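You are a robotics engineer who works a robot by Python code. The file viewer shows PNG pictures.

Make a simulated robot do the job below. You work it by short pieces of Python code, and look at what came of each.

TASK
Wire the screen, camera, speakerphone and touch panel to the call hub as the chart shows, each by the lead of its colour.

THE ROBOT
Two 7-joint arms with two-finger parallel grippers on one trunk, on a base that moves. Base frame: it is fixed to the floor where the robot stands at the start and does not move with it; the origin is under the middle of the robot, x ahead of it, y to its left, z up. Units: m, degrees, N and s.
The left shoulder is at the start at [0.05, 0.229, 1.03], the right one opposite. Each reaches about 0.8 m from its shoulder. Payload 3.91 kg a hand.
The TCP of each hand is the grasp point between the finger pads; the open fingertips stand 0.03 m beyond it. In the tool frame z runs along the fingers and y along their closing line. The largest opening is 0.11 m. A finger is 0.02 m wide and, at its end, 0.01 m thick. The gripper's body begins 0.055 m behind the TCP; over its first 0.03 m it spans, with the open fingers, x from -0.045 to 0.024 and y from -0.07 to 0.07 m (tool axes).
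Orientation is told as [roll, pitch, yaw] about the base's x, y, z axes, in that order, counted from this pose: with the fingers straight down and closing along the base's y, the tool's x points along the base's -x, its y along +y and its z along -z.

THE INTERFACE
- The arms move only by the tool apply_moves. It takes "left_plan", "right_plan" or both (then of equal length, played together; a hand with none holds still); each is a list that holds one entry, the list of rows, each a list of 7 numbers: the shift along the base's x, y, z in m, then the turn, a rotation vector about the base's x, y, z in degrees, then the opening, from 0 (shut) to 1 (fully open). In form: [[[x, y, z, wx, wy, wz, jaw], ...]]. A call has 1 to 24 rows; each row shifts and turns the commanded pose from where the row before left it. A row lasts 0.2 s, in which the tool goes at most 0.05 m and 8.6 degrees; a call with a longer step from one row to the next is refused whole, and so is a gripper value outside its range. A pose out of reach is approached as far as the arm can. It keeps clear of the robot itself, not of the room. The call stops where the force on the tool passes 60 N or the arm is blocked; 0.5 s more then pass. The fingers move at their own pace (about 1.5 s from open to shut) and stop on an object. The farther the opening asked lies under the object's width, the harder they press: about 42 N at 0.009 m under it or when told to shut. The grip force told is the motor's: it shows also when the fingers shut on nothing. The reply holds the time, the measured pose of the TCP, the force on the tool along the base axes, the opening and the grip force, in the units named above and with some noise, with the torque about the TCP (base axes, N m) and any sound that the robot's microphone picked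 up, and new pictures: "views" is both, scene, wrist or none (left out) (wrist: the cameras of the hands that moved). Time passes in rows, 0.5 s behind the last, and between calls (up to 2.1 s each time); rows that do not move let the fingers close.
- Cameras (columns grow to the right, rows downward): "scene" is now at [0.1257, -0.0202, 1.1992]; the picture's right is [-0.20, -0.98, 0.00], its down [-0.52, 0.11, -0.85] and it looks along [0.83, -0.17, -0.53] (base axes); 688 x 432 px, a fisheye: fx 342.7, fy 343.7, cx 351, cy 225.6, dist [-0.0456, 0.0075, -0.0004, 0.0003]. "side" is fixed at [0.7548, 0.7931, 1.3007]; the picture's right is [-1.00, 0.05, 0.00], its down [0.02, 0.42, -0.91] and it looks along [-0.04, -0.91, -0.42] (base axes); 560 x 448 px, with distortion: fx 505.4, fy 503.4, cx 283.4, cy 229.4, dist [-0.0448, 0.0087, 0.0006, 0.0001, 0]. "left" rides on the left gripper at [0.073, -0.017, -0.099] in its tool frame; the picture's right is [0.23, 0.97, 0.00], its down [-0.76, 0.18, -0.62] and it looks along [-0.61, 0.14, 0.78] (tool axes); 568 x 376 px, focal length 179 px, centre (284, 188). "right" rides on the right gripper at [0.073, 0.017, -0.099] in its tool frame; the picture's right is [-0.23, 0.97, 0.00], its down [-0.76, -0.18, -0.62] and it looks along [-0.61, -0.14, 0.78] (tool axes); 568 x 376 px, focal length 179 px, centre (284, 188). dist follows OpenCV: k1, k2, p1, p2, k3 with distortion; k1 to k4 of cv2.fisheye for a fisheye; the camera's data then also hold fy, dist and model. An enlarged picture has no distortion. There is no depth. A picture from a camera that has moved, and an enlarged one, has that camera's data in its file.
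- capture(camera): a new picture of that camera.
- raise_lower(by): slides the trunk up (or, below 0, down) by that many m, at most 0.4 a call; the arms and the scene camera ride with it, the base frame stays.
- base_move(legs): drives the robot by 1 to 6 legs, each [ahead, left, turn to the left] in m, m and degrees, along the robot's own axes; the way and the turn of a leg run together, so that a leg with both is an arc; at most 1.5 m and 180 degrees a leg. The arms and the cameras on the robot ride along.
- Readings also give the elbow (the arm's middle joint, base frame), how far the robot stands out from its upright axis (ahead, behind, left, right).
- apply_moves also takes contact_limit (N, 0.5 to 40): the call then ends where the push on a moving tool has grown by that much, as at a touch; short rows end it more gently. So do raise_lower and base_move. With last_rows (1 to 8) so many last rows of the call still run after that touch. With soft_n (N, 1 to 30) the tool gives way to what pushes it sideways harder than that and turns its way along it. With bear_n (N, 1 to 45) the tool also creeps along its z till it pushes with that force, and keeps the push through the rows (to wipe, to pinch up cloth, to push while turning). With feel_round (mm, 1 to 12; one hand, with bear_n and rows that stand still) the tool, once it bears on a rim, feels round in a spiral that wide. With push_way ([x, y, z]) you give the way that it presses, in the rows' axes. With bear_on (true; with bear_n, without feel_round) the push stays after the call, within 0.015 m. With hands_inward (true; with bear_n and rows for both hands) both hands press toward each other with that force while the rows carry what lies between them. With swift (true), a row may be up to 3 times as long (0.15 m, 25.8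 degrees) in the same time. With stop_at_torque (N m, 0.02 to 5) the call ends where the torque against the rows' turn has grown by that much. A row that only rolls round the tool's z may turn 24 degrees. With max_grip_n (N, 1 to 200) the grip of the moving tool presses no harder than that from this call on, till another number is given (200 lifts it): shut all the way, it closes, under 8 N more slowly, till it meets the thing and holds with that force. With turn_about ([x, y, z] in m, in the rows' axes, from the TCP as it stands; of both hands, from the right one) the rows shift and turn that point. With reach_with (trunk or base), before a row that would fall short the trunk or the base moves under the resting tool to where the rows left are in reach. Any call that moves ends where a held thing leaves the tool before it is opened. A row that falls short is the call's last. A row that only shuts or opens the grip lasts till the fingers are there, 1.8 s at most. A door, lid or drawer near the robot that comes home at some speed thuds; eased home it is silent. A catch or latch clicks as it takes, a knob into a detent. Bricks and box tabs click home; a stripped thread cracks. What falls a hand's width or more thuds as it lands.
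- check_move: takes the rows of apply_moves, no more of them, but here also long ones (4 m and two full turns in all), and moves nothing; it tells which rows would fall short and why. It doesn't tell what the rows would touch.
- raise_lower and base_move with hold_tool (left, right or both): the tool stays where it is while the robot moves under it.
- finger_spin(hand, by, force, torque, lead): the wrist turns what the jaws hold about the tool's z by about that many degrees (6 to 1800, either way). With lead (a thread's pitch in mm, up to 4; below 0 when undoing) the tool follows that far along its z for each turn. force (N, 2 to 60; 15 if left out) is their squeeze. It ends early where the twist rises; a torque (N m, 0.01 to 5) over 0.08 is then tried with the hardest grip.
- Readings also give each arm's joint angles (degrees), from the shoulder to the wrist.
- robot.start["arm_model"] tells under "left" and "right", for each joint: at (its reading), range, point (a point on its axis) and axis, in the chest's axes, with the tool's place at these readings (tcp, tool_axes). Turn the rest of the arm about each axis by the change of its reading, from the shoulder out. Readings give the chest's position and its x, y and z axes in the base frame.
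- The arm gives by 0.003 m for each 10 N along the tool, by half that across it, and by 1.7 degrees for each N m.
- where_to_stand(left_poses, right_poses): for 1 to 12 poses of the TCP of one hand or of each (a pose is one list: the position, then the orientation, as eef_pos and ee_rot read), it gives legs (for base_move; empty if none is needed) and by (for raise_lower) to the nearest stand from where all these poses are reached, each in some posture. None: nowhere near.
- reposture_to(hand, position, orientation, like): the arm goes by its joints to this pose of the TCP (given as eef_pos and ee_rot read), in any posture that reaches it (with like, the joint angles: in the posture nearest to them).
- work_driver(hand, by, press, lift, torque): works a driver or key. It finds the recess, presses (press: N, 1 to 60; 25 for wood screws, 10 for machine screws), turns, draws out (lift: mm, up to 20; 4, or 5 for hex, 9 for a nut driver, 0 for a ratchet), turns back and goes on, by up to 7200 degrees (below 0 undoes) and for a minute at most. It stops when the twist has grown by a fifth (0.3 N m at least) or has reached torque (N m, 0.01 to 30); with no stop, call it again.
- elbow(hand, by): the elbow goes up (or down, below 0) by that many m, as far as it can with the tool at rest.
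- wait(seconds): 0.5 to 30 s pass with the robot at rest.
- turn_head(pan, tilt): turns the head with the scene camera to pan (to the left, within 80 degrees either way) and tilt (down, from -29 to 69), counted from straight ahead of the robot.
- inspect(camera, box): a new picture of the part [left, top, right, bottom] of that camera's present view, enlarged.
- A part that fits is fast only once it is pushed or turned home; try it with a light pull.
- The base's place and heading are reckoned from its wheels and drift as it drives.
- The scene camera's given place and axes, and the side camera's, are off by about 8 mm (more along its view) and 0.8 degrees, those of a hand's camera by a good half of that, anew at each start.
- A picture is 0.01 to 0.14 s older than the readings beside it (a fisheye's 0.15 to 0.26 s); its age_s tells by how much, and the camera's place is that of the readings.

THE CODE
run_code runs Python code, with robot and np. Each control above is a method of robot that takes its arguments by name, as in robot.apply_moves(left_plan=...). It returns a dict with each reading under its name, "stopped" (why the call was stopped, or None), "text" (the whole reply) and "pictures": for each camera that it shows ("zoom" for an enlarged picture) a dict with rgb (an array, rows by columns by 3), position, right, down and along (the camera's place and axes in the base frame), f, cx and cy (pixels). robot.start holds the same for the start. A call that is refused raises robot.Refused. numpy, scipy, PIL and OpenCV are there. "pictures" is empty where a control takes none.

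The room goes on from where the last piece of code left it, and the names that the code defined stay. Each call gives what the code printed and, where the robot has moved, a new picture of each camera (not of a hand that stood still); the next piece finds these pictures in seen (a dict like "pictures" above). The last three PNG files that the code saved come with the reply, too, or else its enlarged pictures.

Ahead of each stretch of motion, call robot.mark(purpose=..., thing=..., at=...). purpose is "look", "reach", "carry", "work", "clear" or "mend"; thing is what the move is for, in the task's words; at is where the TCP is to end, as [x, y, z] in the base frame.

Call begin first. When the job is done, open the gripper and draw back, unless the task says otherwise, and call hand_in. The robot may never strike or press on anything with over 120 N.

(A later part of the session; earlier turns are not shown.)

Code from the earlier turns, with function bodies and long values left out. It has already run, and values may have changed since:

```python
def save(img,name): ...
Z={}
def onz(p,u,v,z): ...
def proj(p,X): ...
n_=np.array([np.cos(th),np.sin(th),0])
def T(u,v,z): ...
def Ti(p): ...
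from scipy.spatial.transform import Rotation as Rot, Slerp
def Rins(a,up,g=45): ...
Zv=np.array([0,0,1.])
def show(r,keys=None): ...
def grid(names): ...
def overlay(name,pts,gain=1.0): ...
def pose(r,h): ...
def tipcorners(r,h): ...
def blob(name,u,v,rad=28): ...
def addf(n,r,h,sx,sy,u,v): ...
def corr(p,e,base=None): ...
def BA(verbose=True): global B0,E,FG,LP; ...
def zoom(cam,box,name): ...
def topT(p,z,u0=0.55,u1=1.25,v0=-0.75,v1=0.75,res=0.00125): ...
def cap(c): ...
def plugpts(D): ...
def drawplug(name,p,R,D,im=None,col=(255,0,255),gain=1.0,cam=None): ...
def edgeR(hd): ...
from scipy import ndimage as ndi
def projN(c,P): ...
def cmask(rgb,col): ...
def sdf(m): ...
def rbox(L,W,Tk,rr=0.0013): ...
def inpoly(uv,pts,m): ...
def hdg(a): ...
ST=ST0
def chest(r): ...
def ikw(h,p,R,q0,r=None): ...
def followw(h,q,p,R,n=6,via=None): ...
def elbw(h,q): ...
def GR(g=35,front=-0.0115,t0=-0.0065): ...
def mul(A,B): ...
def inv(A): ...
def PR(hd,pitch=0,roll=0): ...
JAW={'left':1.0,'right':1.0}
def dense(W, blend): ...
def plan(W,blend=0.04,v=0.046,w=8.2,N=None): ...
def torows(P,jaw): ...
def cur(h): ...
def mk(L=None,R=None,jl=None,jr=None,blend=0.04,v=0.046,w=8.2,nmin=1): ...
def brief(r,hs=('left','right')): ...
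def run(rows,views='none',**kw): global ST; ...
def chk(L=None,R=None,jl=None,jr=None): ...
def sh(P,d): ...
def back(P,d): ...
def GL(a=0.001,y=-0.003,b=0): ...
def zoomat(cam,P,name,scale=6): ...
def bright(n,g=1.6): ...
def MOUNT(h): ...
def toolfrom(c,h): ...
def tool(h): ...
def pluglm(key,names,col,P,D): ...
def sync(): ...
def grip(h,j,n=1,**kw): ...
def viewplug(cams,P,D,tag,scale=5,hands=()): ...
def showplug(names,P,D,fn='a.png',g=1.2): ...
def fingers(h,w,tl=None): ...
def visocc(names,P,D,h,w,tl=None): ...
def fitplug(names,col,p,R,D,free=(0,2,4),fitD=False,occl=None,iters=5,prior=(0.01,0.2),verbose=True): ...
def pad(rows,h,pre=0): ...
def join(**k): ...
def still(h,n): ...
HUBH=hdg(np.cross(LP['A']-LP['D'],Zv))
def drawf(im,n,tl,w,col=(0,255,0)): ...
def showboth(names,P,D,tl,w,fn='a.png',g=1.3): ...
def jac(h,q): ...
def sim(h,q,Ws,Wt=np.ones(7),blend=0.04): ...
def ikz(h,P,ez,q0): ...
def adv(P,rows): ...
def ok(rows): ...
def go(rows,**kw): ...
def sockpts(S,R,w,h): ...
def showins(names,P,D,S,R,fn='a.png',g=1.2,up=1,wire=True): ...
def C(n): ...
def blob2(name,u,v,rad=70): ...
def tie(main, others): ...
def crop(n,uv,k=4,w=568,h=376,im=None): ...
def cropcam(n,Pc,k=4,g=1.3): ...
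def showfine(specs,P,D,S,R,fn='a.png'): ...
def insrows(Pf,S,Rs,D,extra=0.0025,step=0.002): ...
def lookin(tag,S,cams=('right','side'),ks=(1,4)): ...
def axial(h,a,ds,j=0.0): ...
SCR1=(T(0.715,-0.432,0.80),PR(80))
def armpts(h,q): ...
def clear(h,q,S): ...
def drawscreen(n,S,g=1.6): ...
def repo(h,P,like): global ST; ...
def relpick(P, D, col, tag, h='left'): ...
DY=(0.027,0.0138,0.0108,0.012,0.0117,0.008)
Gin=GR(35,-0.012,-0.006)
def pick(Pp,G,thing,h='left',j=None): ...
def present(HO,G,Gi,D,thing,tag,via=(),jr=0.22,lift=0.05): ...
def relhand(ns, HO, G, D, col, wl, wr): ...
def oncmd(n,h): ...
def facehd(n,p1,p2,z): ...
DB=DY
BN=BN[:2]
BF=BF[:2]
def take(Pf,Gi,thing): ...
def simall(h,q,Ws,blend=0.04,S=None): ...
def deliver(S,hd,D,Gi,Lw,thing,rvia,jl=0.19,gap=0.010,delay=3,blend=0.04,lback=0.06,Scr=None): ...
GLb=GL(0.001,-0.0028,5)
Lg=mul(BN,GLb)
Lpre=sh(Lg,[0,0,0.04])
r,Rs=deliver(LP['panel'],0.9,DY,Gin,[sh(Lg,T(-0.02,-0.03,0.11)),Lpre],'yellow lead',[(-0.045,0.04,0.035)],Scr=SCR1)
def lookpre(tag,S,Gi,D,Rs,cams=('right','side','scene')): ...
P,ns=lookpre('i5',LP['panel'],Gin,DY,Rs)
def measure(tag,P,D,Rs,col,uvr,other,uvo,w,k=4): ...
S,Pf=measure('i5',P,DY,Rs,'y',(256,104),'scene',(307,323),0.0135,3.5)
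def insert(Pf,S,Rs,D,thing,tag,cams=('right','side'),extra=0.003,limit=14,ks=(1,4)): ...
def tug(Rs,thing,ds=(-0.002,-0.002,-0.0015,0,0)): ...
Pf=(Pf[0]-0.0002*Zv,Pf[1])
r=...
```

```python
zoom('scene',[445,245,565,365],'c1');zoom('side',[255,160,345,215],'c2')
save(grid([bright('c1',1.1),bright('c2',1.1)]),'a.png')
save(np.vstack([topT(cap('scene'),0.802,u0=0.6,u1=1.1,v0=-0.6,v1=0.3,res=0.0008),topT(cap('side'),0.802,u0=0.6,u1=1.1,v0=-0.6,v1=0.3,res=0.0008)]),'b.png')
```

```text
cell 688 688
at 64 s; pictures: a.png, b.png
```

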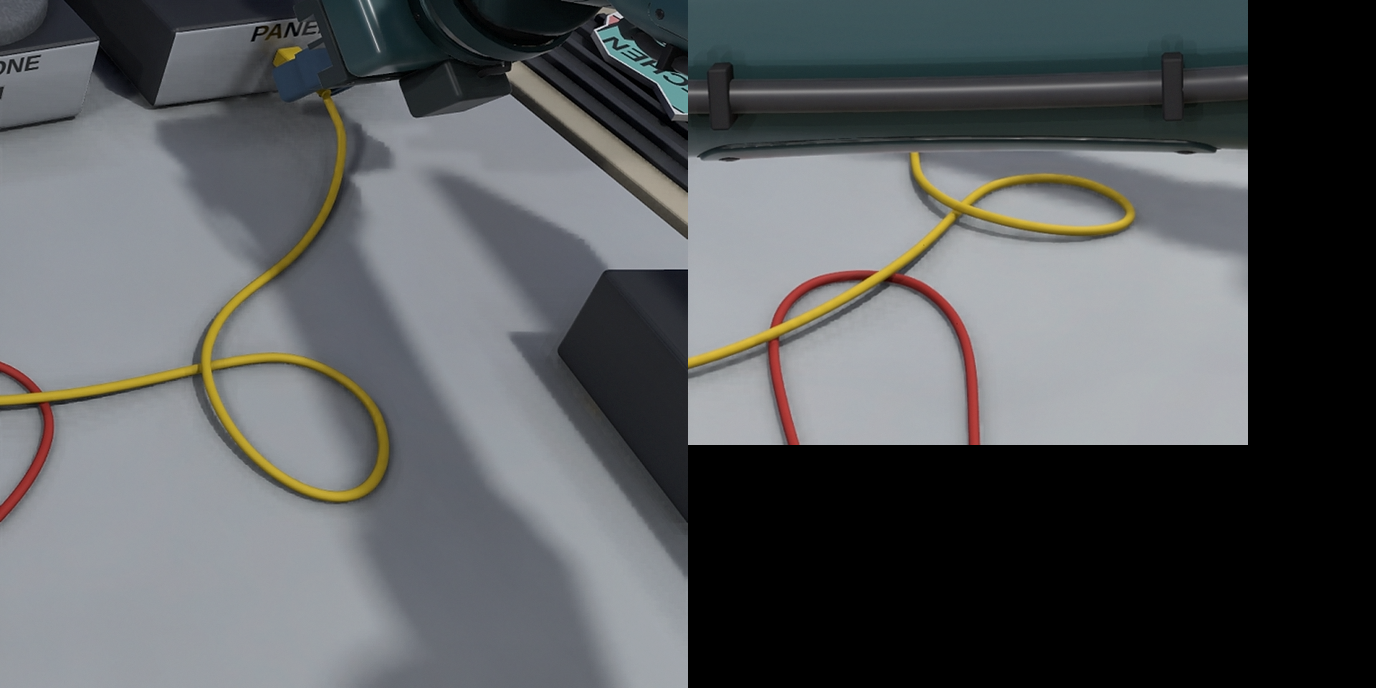

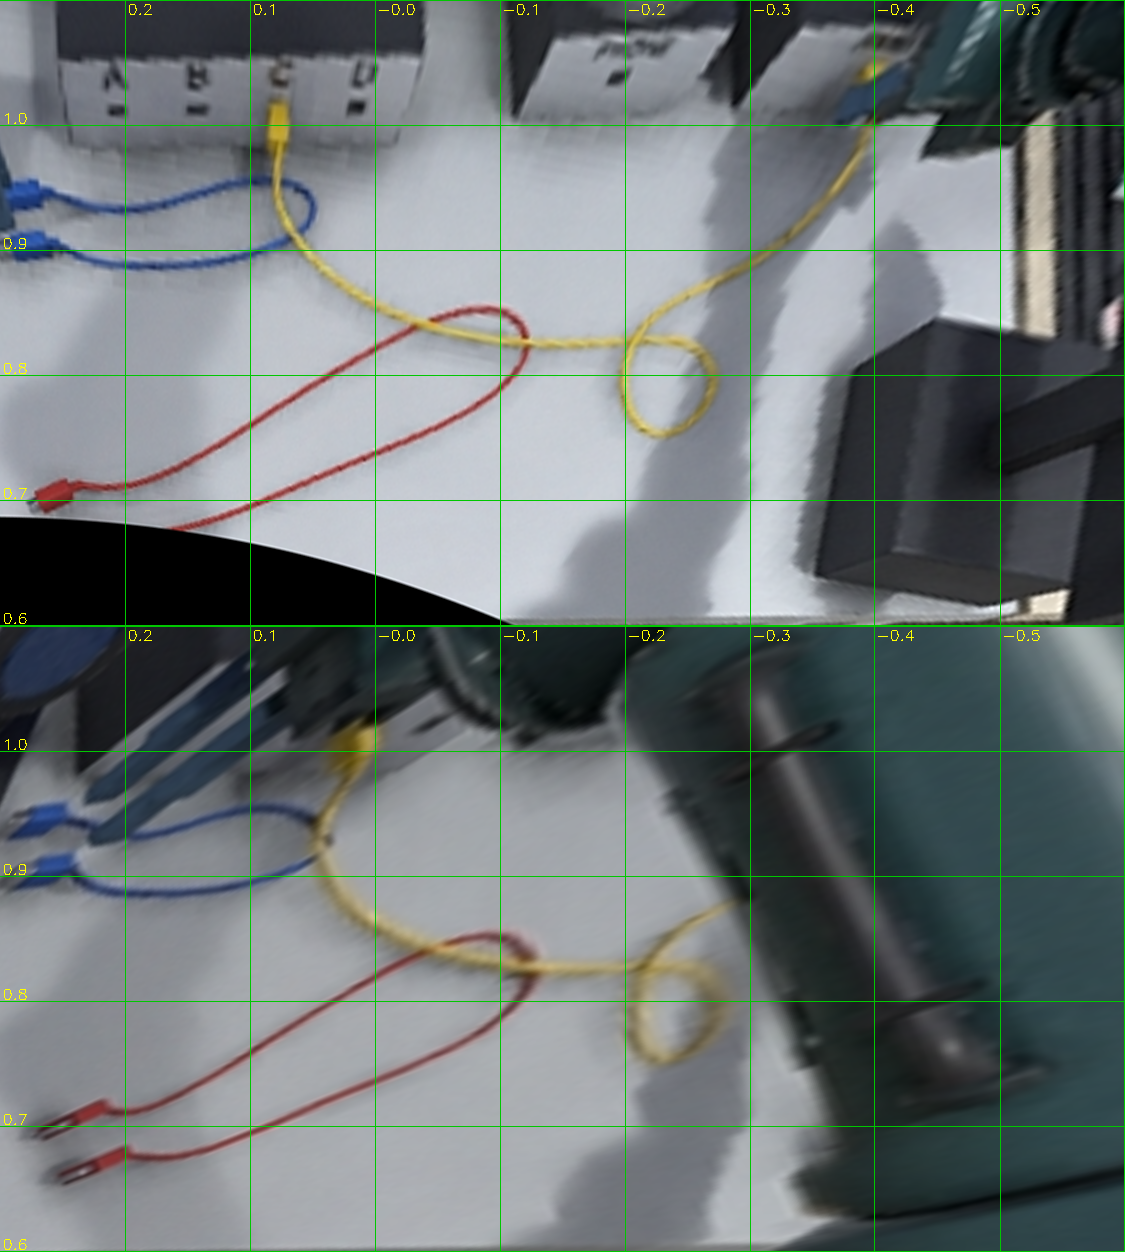

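```python
m2=ndi.distance_transform_edt(cmask(Z['c2']['rgb'],'y'));pts=[]
for uv in [(330,205),(275,270),(225,313),(206,355),(208,385),(220,415),(245,450),(290,482)]:
    best=[]
    for z in np.arange(0.799,0.82,0.0005):
        Pq=onz(C('c1'),*uv,z);u,v=proj(C('c2'),Pq);best.append((ndi.map_coordinates(m2,[[v],[u]],order=1)[0],z))
    z=max(best)[1];Pq=onz(C('c1'),*uv,z);pts.append(Pq);print(uv,Ti(Pq),round(max(best)[0],1))
for uv in [(100,388),(330,375),(384,440)]:
    best=[]
    for z in np.arange(0.799,0.81,0.0005):
        Pq=onz(C('c1'),*uv,z);u,v=proj(C('c2'),Pq);best.append((ndi.map_coordinates(m2,[[v],[u]],order=1)[0],z))
    print('flat',uv,Ti(onz(C('c1'),*uv,max(best)[1])))
pts=[T(0.968,-0.362,0.832)]+pts;print(np.cumsum([np.linalg.norm(a-b) for a,b in zip(pts,pts[1:])]))
```

```text
(330, 205) [ 0.898  -0.3194  0.8195] 0.0
(275, 270) [ 0.8617 -0.2624  0.8195] 0.0
(225, 313) [ 0.8518 -0.2328  0.8055] 4.0
(206, 355) [ 0.8285 -0.2073  0.8075] 3.9
(208, 385) [ 0.8122 -0.198   0.808 ] 3.8
(220, 415) [ 0.7964 -0.1943  0.8075] 3.8
(245, 450) [ 0.7782 -0.1953  0.8065] 3.7
(290, 482) [ 0.7615 -0.2069  0.804 ] 4.0
flat (100, 388) [ 0.8248 -0.1521  0.801 ]
flat (330, 375) [ 0.8099 -0.2616  0.8035]
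flat (384, 440) [ 0.7734 -0.2628  0.803 ]
[0.0829 0.1505 0.1847 0.2193 0.2381 0.2543 0.2726 0.2931]
at 64 s; pictures: none, as the robot has not moved
```

```python
BN[0][2]=0.8068
BN2=relpick(BN,DB,'b','p3')
def tipPose(p,hd,g):
    R=PR(hd)@GR(g)[1];return p-0.03*R[:,2],R
Pn=tipPose(T(0.788,-0.1945,0.8042),2,12);Pl=tipPose(T(0.938,-0.125,0.8062),-53,12)
c0=cur('right');WR=[back(c0,0.055),sh(Pn,T(0.02,-0.02,0.07)),sh(Pn,[0,0,0.02])]
q=simall('right',ST['right_joint angles'],WR,0.04,SCR1);print(sim('right',q,[Pn,sh(Pn,[0,0,.03]),sh(Pl,[0,0,.03]),Pl]))
Lg=mul(BN2,GLb)
robot.mark(purpose='clear',thing='yellow lead',at=list(WR[0][0]))
r=grip('right',0.2)
robot.mark(purpose='reach',thing='yellow lead',at=list(Pn[0]))
r=go(mk([sh(Lg,[0,0,0.02])],WR,blend=0.04))
zoomat('right',T(0.788,-0.1945,0.807),'c3',3);oncmd('c3','right')
im=Z['c3']['rgb'].copy();im=drawf(im,'c3',Pn,0.022);zoomat('side',LP['panel'],'c4',6);zoomat('scene',LP['panel'],'c5',6)
save(np.hstack([im,cropcam('c5',LP['panel']-0.02*n_,2.5)['rgb']]),'b.png')
```

```text
fit median mm 0.11 n [103] d [ 1.97  0.   -1.09] [0.   0.59 0.  ] 
cell 568 376
pick [0.8945 0.2898 0.8068] 96.4 tool off [-0.5 -0.4 -1.7]
right end q [  80.   75.  -96.  108. -104.   67.   34.] margin 36 j6min 42 screen clearance 0.03 elbow [ 0.49 -0.34  1.11]
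(array([  79.9023,   37.0294,  -93.1635,   66.0031, -105.9102,   77.1193,   85.6924]), np.float64(35.58528289654183), np.float64(64.5208429494607))
right [ 0.9715 -0.361   0.8515] F [ 0.1  0.3 -0.4] w 0.0216 g 0.1 q [ 73.  55. -86.  45. -80.  42. -16.] elb [ 0.58 -0.29  1.08]  err [2.9 1.7 1.8] mm [ 0.  -0.2 -0.2] deg
t 65.9 stopped: None ["right joints allow a turn about the tool's z of: [190.0, -150.0]"]
left [0.8918 0.2913 0.8541] F [0.4 0.1 0.5] w 0.0207 g 0.1 q [ 85.  23. -97.  70. -88.  75. -37.] elb [0.68 0.51 1.1 ]  err [-2.3 -2.1  0.2] mm [-0.   0.   0.1] deg
right [ 0.7823 -0.1938  0.8536] F [-0.1 -0.3 -0.4] w 0.0216 g 0.0 q [  78.   75.  -93.  107. -104.   67.   34.] elb [ 0.49 -0.34  1.11]  err [0.6 0.9 0.1] mm [-0.   0.1  0.2] deg
t 68.3 stopped: None ["left joints allow a turn about the tool's z of: [130.0, -210.0]", "right joints allow a turn about the tool's z of: [140.0, -200.0]"]
at 68 s; pictures: scene, right, left, side, a.png, b.png
```

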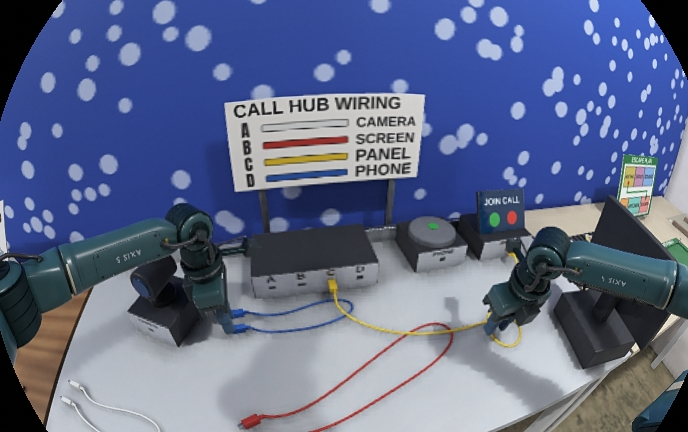

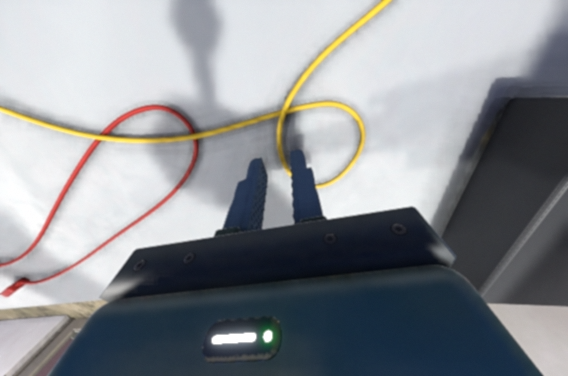

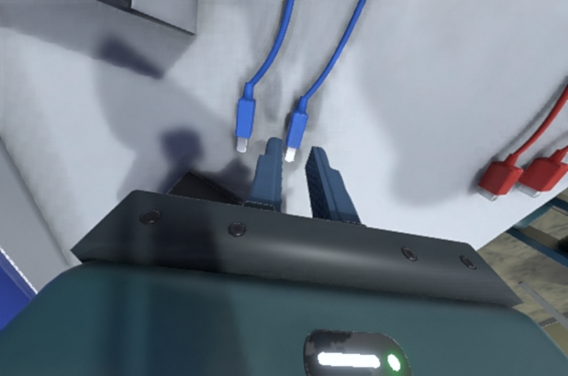

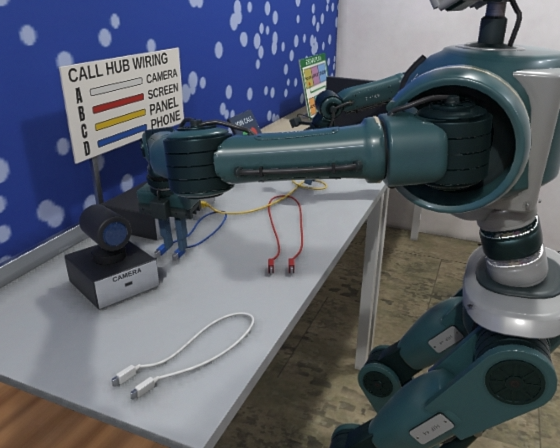

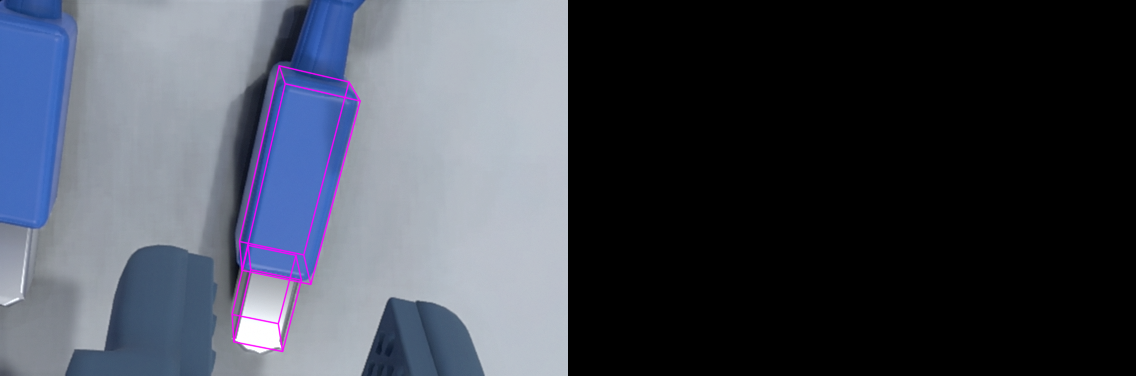

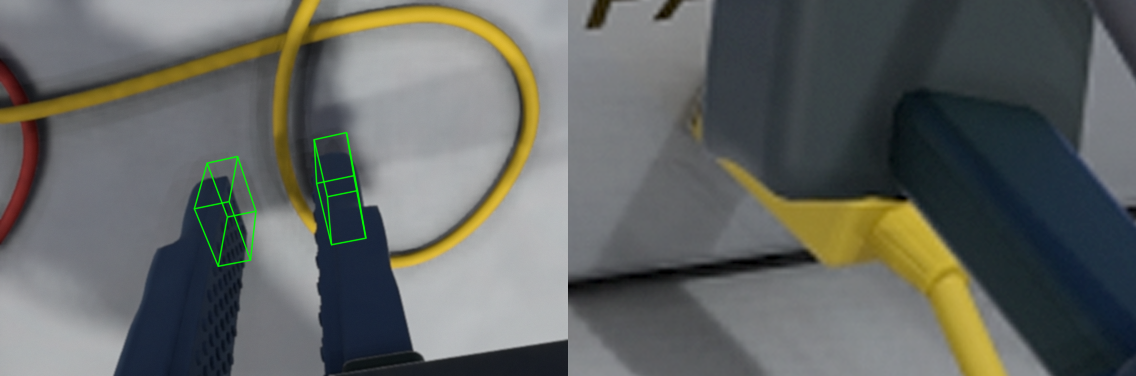

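```python
robot.mark(purpose='reach',thing='blue lead',at=list(Lg[0]))
r=go(mk([Lg],[Pn],v=0.014))
if r['stopped'] or max(np.linalg.norm(r['left_force']),np.linalg.norm(r['right_force']))>4: raise RuntimeError('touch')
r=run({'left':[[0,0,0,0,0,0,0.0]],'right':[[0,0,0,0,0,0,0.0]]})
robot.mark(purpose='carry',thing='yellow lead',at=list(Pl[0]))
r=go(mk(None,[sh(Pn,[0,0,.028]),sh(Pl,[0,0,.028]),Pl],blend=0.03,v=0.035))
save(topT(cap('scene'),0.802,u0=0.6,u1=1.1,v0=-0.6,v1=0.3,res=0.0008),'a.png')
```

```text
left [0.8933 0.2934 0.8334] F [0.3 0.6 0.5] w 0.0207 g 0.0 q [ 82.  22. -98.  68. -89.  73. -37.] elb [0.68 0.51 1.09]  err [-0.7 -0.  -0.5] mm [0.1 0.1 0.1] deg
right [ 0.7813 -0.1946  0.8327] F [ 0.2 -0.1 -0.1] w 0.0216 g 0.0 q [  78.   74.  -96.  106. -106.   64.   34.] elb [ 0.49 -0.34  1.11]  err [-0.5  0.1 -0.8] mm [-0.   0.1  0.1] deg
t 69.2 stopped: None ["left joints allow a turn about the tool's z of: [130.0, -210.0]", "right joints allow a turn about the tool's z of: [130.0, -200.0]"]
left [0.8933 0.2932 0.8339] F [-0.  -0.1 -0.4] w 0.0108 g 42.2 q [ 82.  22. -98.  68. -89.  73. -37.] elb [0.68 0.51 1.09]  err [-0.8 -0.2  0. ] mm [-0.   0.1  0.1] deg
right [ 0.7812 -0.1946  0.8327] F [ 0.3 -0.5 -0.3] w 0.0036 g 41.7 q [  78.   74.  -96.  106. -106.   64.   34.] elb [ 0.49 -0.34  1.11]  err [-0.6  0.1 -0.8] mm [-0.   0.1  0.1] deg
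t 70.2 stopped: None ["left joints allow a turn about the tool's z of: [130.0, -210.0]", "right joints allow a turn about the tool's z of: [130.0, -200.0]"]
right [ 0.9352 -0.1205  0.835 ] F [0.3 0.  0.2] w 0.0036 g 41.6 q [  79.   37.  -92.   65. -107.   78.   85.] elb [ 0.64 -0.21  1.08]  err [ 0.9 -0.5 -0.5] mm [ 0.2  0.2 -0. ] deg
t 72.7 stopped: None ["right joints allow a turn about the tool's z of: [90.0, -250.0]"]
at 73 s; pictures: scene, right, left, side, a.png
```

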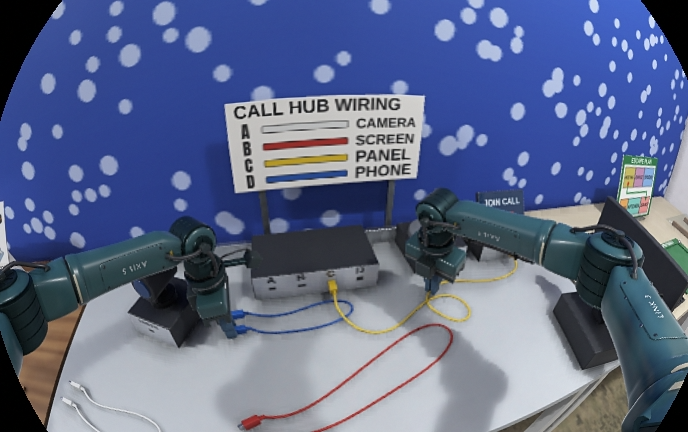

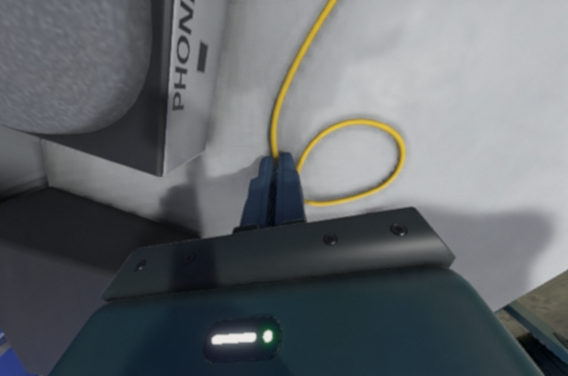

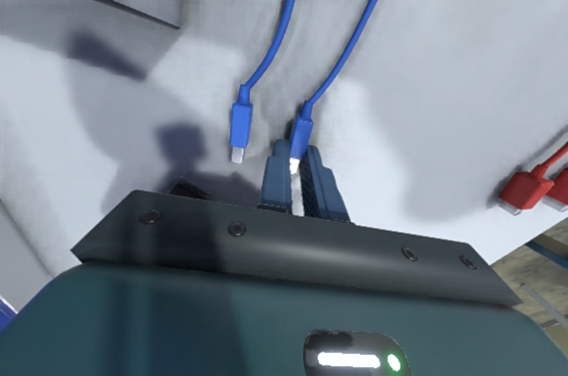

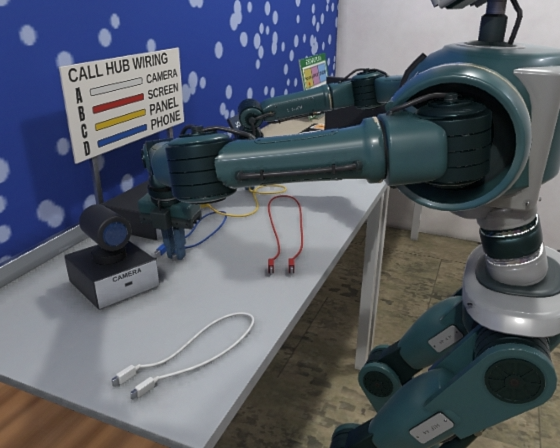

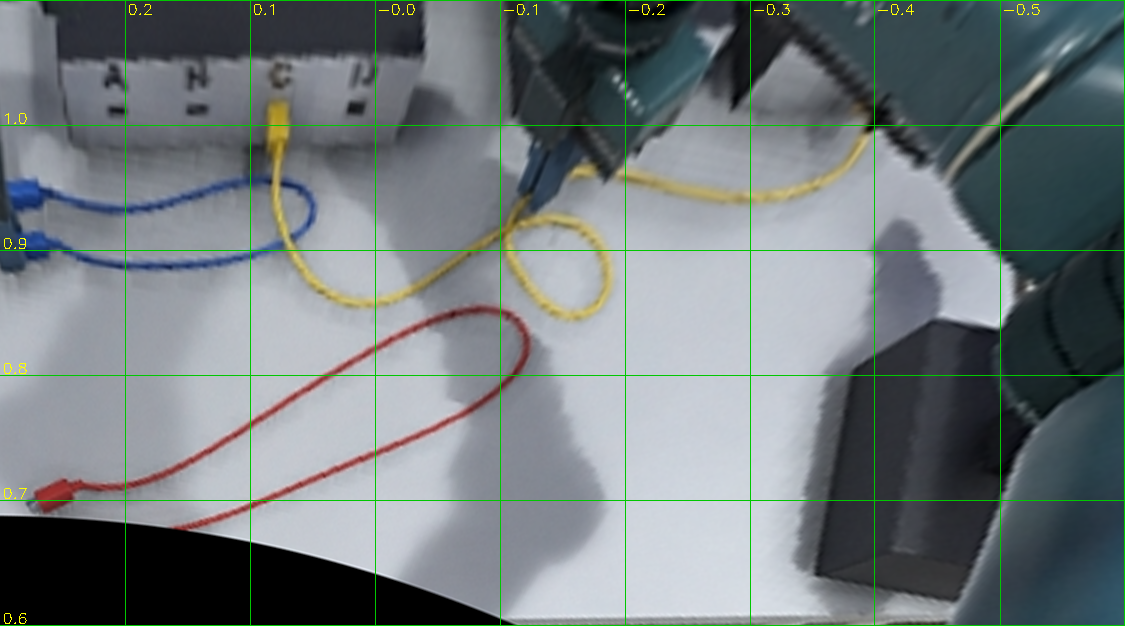

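```python
Pl2=sh(Pl,T(0.009,0.009,-0.001))
robot.mark(purpose='carry',thing='yellow lead',at=list(Pl2[0]))
r=run(mk(None,[Pl2],v=0.012))
r=grip('right',0.22)
HO=(T(0.82,0.15,0.935),PR(15,0,35));Lho=mul(HO,GLb);Rho=mul(HO,Gin)
WL=[sh(cur('left'),T(-0.005,0,0.06)),Lho];WR=[sh(cur('right'),T(-0.01,0,0.08)),back(Rho,0.11),back(Rho,0.035)]
simall('left',ST['left_joint angles'],WL);simall('right',ST['right_joint angles'],WR,0.04,SCR1)
robot.mark(purpose='carry',thing='blue lead',at=list(Lho[0]))
r=go(mk(WL,WR,blend=0.05))
def viewho(HO,D,tag):
    ns=[]
    for h in('left','right'): zoomat(h,HO[0]-0.012*HO[1][:,0],tag+h,5);oncmd(tag+h,h);ns.append(tag+h)
    return ns
def fitho(ns,HO,D,col,wl,wr):
    oc=fingers('left',wl,cur('left'))+fingers('right',wr,cur('right'))
    Pf=fitplug(ns,col,*HO,D,free=range(6),occl=oc,prior=(0.002,0.0015,0.001,0.01,0.01,0.03))[:2]
    Pf=fitplug(ns[1:],col,*Pf,D,free=(0,1,5),occl=oc,prior=(0.003,0.02))[:2]
    print('against plan',(HO[1].T@(Pf[0]-HO[0])*1000).round(2),np.degrees(Rot.from_matrix(HO[1].T@Pf[1]).as_rotvec()).round(2))
    ims=[drawf(drawplug(n,*Pf,D,gain=1.15),n,cur(h),w) for n,h,w in zip(ns,('right','left'),(wr,wl))];save(np.hstack(ims),'a.png');return Pf
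ns=viewho(HO,DB,'h5');Pf=fitho(ns,HO,DB,'b',0.0108,0.0242)
```

```text
right [ 0.9427 -0.1111  0.8359] F [ 0.   0.7 -0.2] w 0.0036 g 41.9 q [  79.   34.  -91.   62. -107.   78.   84.] elb [ 0.65 -0.2   1.07]  err [-0.5 -0.   1.4] mm [ 0.1  0.2 -0. ] deg
t 73.5 stopped: None ["right joints allow a turn about the tool's z of: [90.0, -250.0]"]
right [ 0.9441 -0.1105  0.8346] F [ 0.6 -1.   1.4] w 0.0247 g 0.1 q [  79.   34.  -91.   62. -107.   78.   84.] elb [ 0.65 -0.2   1.08]  err [0.8 0.5 0.1] mm [ 0.1  0.2 -0. ] deg
t 74.3 stopped: None ["right joints allow a turn about the tool's z of: [90.0, -250.0]"]
left end q [  73.   37.  -81.  100.  -79.   41. -118.] margin 39 j6min 40 screen clearance 9 elbow [0.63 0.58 1.06]
right end q [  77.   54.  -82.  128. -116.   48.   76.] margin 10 j6min 48 screen clearance 0.05 elbow [ 0.58 -0.29  1.09]
left [0.8179 0.1725 0.9506] F [ 0.8 -0.4  0.2] w 0.0108 g 41.9 q [  72.   37.  -80.  100.  -78.   40. -118.] elb [0.63 0.58 1.05]  err [0.2 0.2 0.1] mm [-0.1  0.2  0.1] deg
right [0.7707 0.1088 0.9741] F [-0.5 -0.4 -0.3] w 0.0247 g 0.1 q [  78.   54.  -83.  128. -117.   48.   77.] elb [ 0.58 -0.28  1.09]  err [-0.8 -0.1  0.4] mm [ 0.2 -0.1 -0.1] deg
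t 77.7 stopped: None ["left joints allow a turn about the tool's z of: [50.0, -360.0]", "right joints allow a turn about the tool's z of: [100.0, -310.0]"]
fit median mm 0.19 n [64, 64] d [1.54 1.08 0.48] [0.01 0.05 0.02] 
fit median mm 0.19 n [64] d [0.06 0.03 0.  ] [0.   0.   0.04] 
against plan [1.6  1.1  0.48] [0.01 0.05 0.07]
at 78 s; pictures: scene, right, left, side, a.png
```

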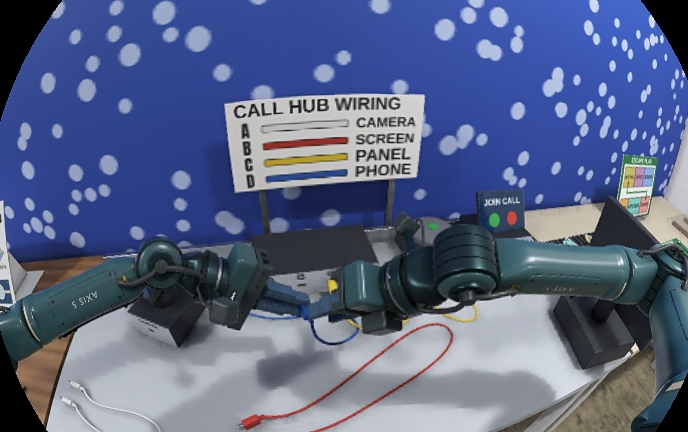

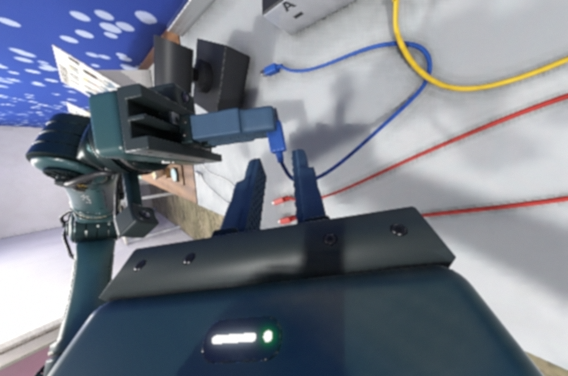

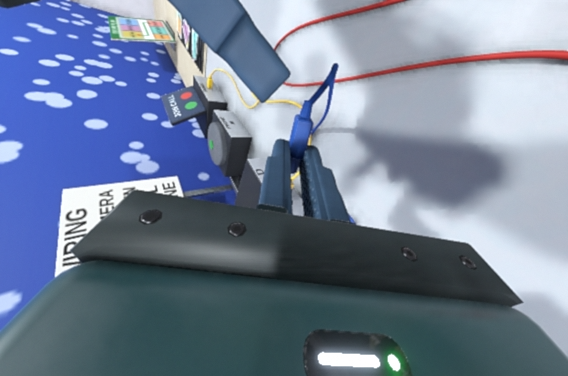

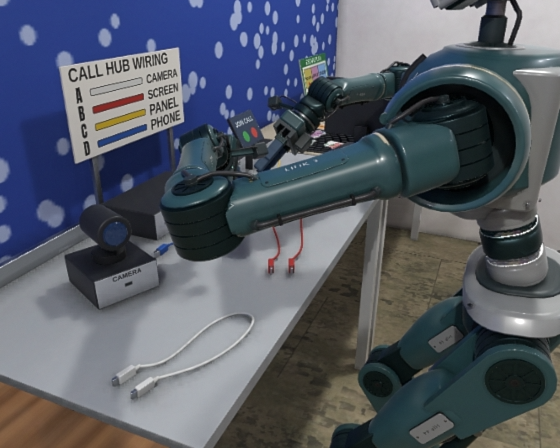

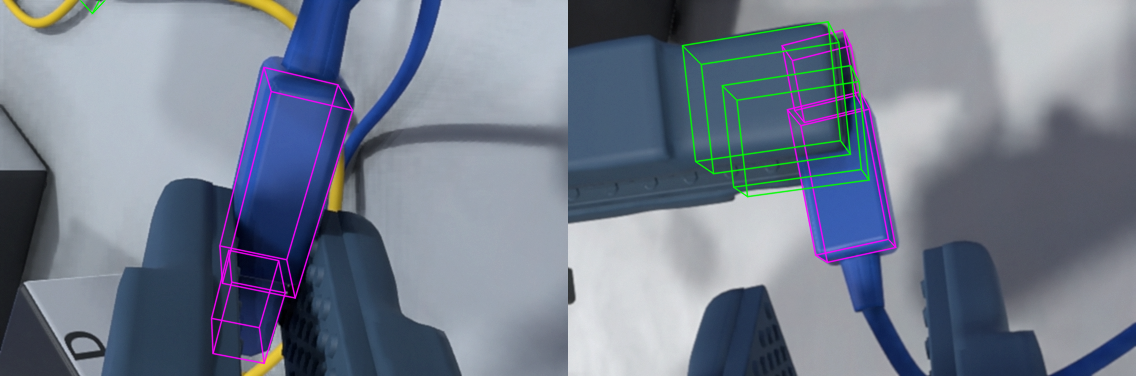

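```python
Pf2=(Pf[0]+Pf[1]@np.array([-0.0004,-0.0003,0]),HO[1])
r=take(Pf2,Gin,'blue lead')
if not 0.0125<r['right_width']<0.0145: raise RuntimeError('grip')
BF[0][2]=0.8068
Lg=mul(BF,GLb);Lpre=sh(Lg,[0,0,0.045])
r,Rs=deliver(LP['D']+T(0,0.001,0.0),HUBH,DB,Gin,[sh(Lg,T(-0.04,-0.01,0.11)),Lpre],'blue lead',[(-0.035,0.005,0.025)],Scr=SCR1)
P,ns=lookpre('i7',LP['D'],Gin,DB,Rs)
```

```text
right [0.7893 0.1304 0.9501] F [0.4 0.5 0.1] w 0.0247 g 0.0 q [  76.   49.  -85.  123. -121.   46.   79.] elb [ 0.61 -0.27  1.08]  err [ 1.6 -0.3 -1. ] mm [ 0.2 -0.1 -0.1] deg
t 78.7 stopped: None ["right joints allow a turn about the tool's z of: [140.0, -320.0]"]
right [0.7892 0.1305 0.9501] F [ 0.7 -0.5  1.5] w 0.0138 g 41.8 q [  76.   49.  -85.  123. -121.   46.   79.] elb [ 0.61 -0.27  1.08]  err [ 1.5 -0.2 -1. ] mm [ 0.2 -0.1 -0.1] deg
t 79.5 stopped: None ["right joints allow a turn about the tool's z of: [140.0, -320.0]"]
left F [-0.2, -0.1, -1.3]
left end q [ 87.  17. -97.  55. -84.  78. -46.] margin 34 j6min 41 screen clearance 9 elbow [0.69 0.48 1.11]
right end q [  78.   37.  -97.   94. -134.   62.   71.] margin 21 j6min 46 screen clearance 0.089 elbow [ 0.64 -0.22  1.08]
left [0.8181 0.1726 0.9505] F [-0.4  0.6  0. ] w 0.0207 g 0.1 q [  73.   37.  -80.  100.  -78.   40. -118.] elb [0.63 0.58 1.05]  err [ 0.3  0.2 -0. ] mm [-0.1  0.2  0.2] deg
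t 80.1 stopped: None ["left joints allow a turn about the tool's z of: [50.0, -360.0]"]
left [0.9333 0.2956 0.8772] F [0.5 0.2 0.4] w 0.0207 g 0.1 q [ 87.  17. -97.  56. -85.  78. -46.] elb [0.69 0.48 1.11]  err [-1.7 -0.5 -1.7] mm [-0.1 -0.1  0.2] deg
right [0.9207 0.024  0.8503] F [ 0.  -0.1 -0.2] w 0.0138 g 42.1 q [  79.   37.  -97.   94. -134.   62.   70.] elb [ 0.65 -0.22  1.08]  err [1.  1.4 0.2] mm [-0.1 -0.1  0.2] deg
t 83.6 stopped: None ["left joints allow a turn about the tool's z of: [120.0, -220.0]", "right joints allow a turn about the tool's z of: [140.0, -270.0]"]
cell 688 688
i7right socket at [265. 110.]
i7side socket at [267. 220.]
i7scene socket at [338. 317.]
at 84 s; pictures: scene, right, left, side, a.png
```

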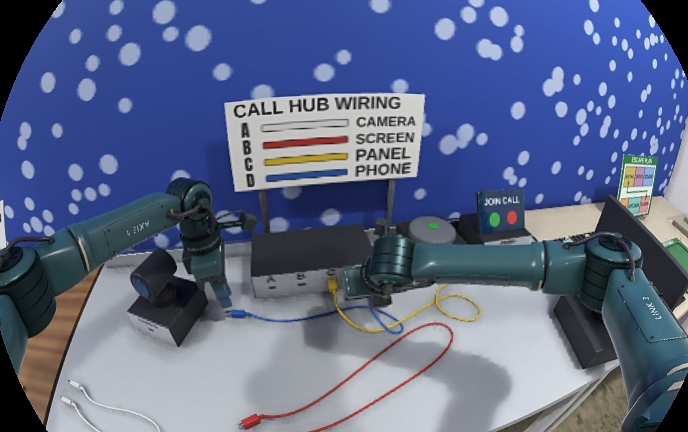

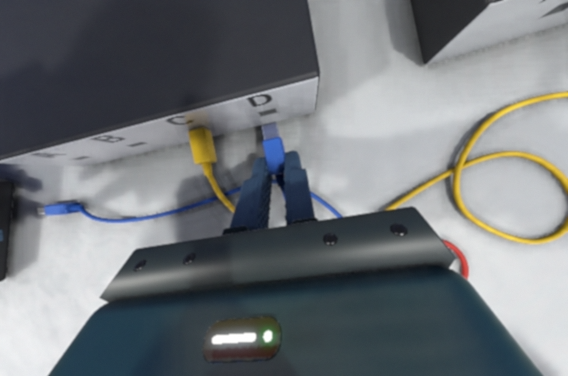

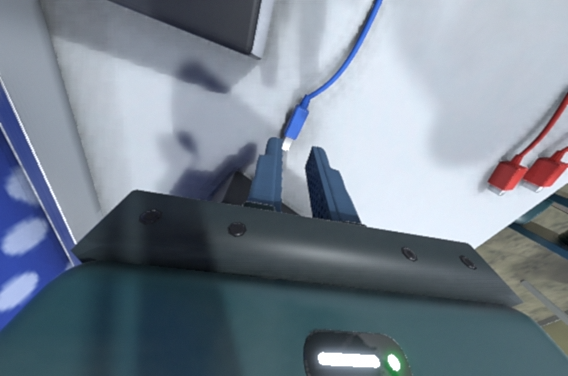

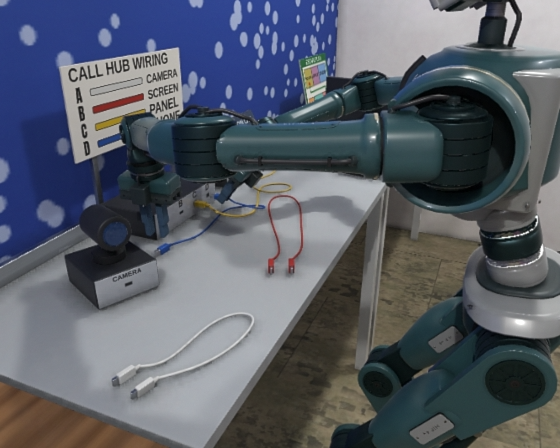

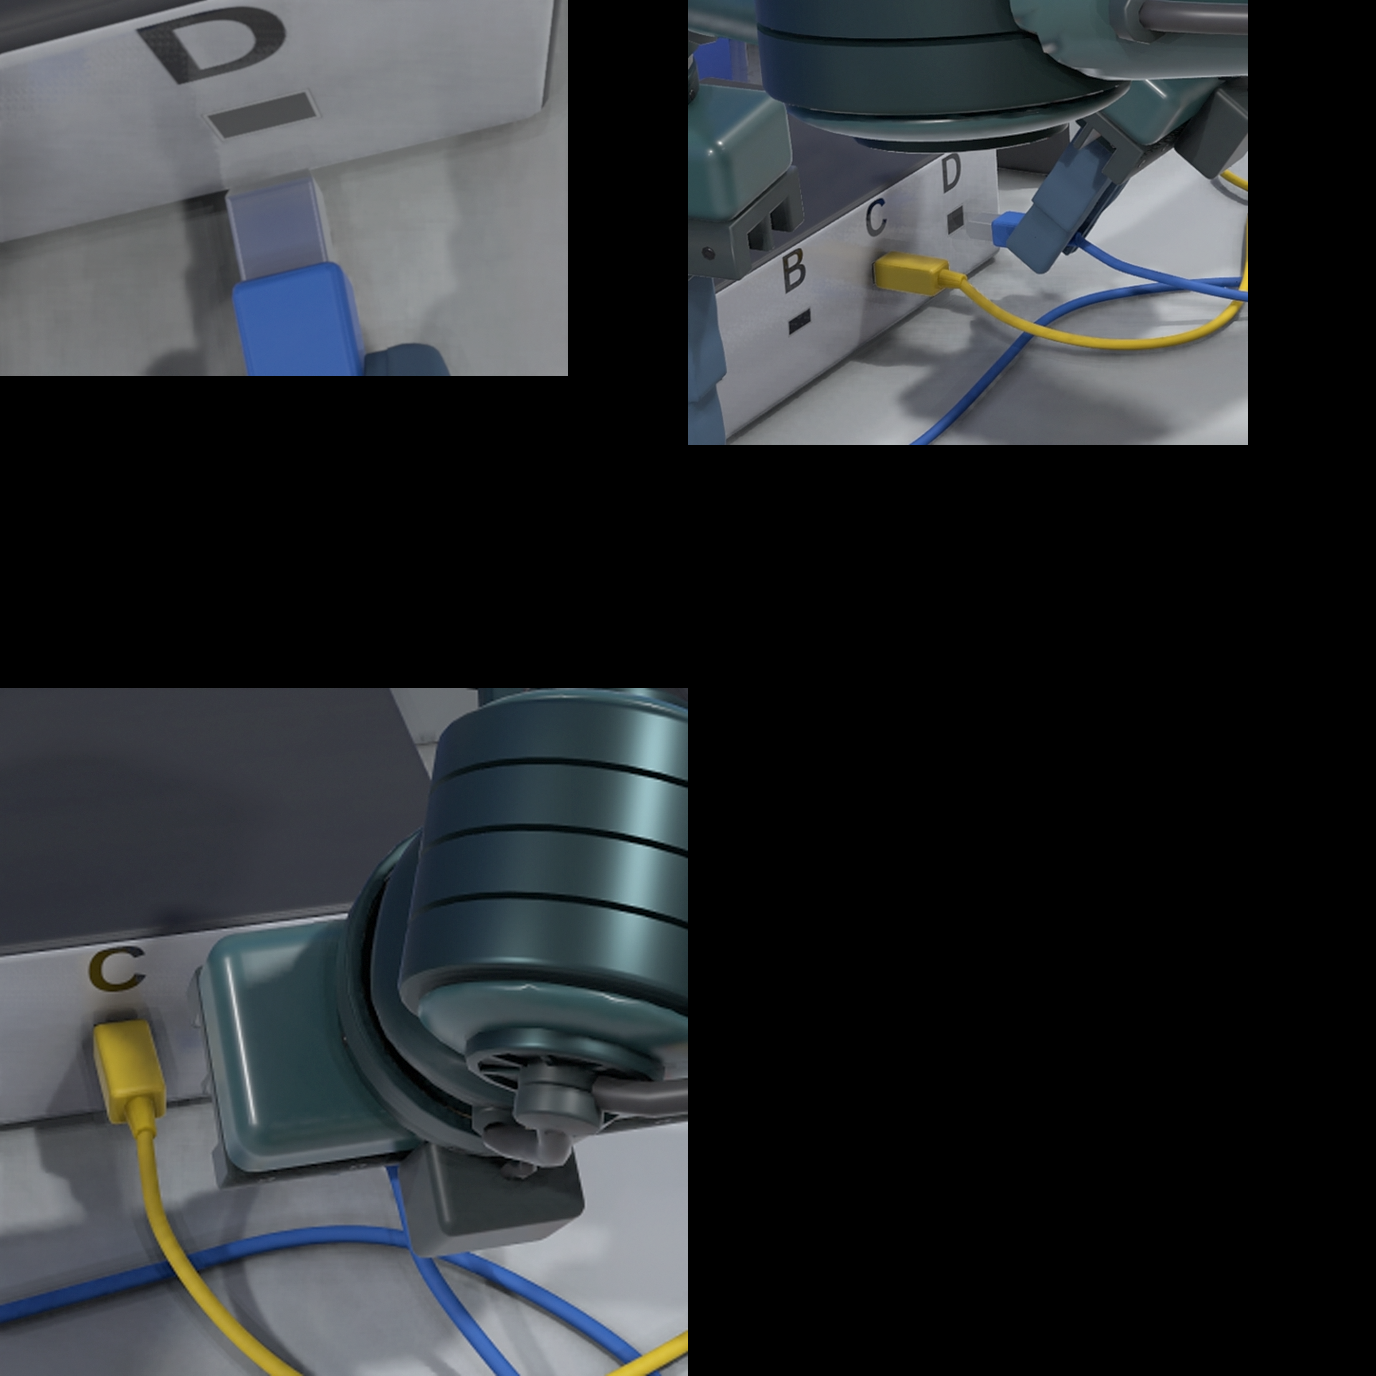

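```python
S,Pf=measure('i7',P,DB,Rs,'b',(261,115),'side',(267,219),0.0138,4)
```

```text
i7right blob 2549 262.7 115.0
i7side blob 317 267.2 219.6
socket [0.9784 0.0228 0.8317] shifts [array([-0.1,  0. , -0. ])]
fit median mm 0.1 n [58, 19] d [-0.34  0.19  0.24] [0.01 0.13 0.  ] 
plug in socket frame [-21.64   0.75   0.06] [0.01 0.13 0.  ]
cell 568 376
at 84 s; pictures: a.png
```

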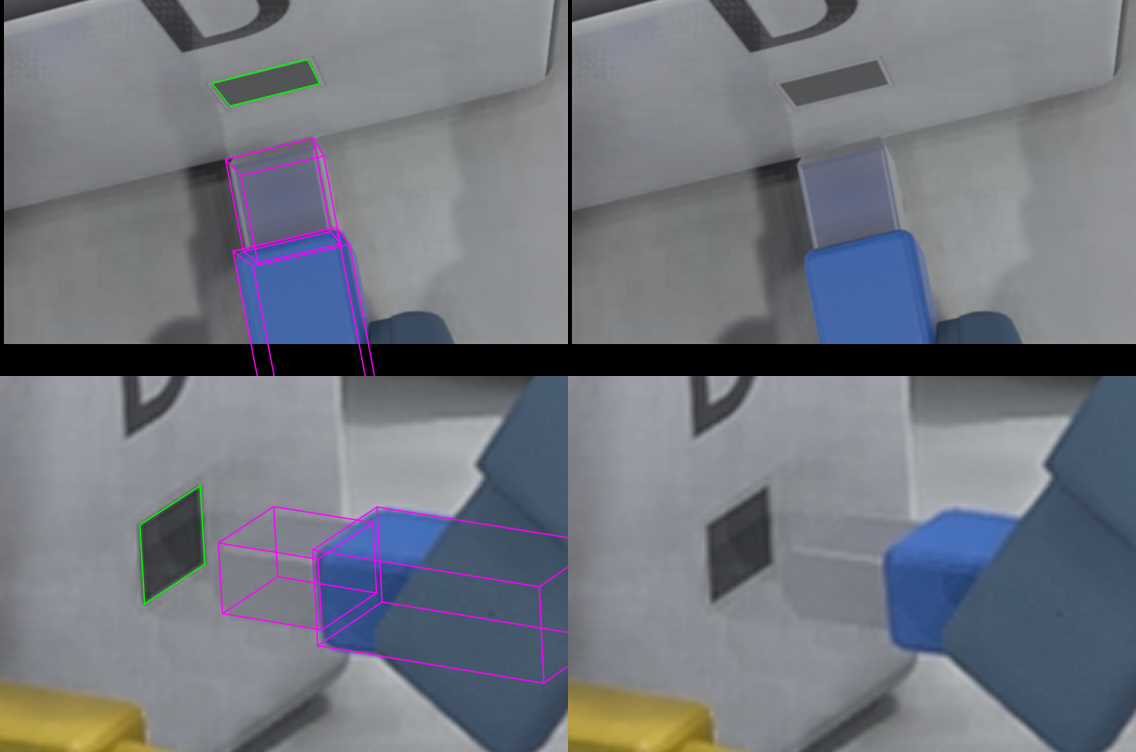

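```python
r=insert(Pf,S,Rs,DB,'blue lead','i8')
if 'snap' in r['text'] and not r['stopped']: r=tug(Rs,'blue lead',(-0.002,-0.002,-0.001,0,0))
lookin('i8',S,('right','side'))
zoomat('left',BF[0]-0.01*BF[1][:,0],'p4',5);oncmd('p4','left')
BF2=fitplug(['p4'],'b',BF[0],edgeR(-25.5+84),DB,free=(0,2,4),prior=(0.01,0.2),occl=fingers('left',0.021,cur('left')),iters=7)[:2];print(Ti(BF2[0]),hdg(BF2[1][:,0]))
showplug(['p4'],BF2,DB,'b.png')
```

```text
right [0.9429 0.0235 0.8513] F [-8.9  2.5  2. ] w 0.0138 g 42.2 q [  79.   35.  -96.   88. -131.   60.   66.] elb [ 0.65 -0.21  1.07]  err [-1.4  1.4  1.2] mm [0.1 0.2 0.1] deg
t 86.6 stopped: None ["right joints allow a turn about the tool's z of: [140.0, -260.0]", 'heard: snap']
moved [23.3  0.6  1.2] F [-8.9  2.6  2. ] [0.06, 0.05, 0.02]
right [0.9429 0.0235 0.8509] F [ 3.2  2.6 -0.3] w 0.0138 g 42.3 q [  78.   35.  -96.   88. -132.   60.   67.] elb [ 0.65 -0.21  1.07]  err [3.6 1.4 0.8] mm [ 0.2 -0.2  0.1] deg
t 87.7 stopped: None ["right joints allow a turn about the tool's z of: [140.0, -260.0]"]
pull F [ 3.2  2.6 -0.3]
cell 568 376
fit median mm 0.32 n [90] d [0.61 0.   1.22] [0.   0.11 0.  ] 
[0.9366 0.293  0.8068] 84.10943838019402
cell 568 376
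at 88 s; pictures: scene, right, side, a.png, b.png
```

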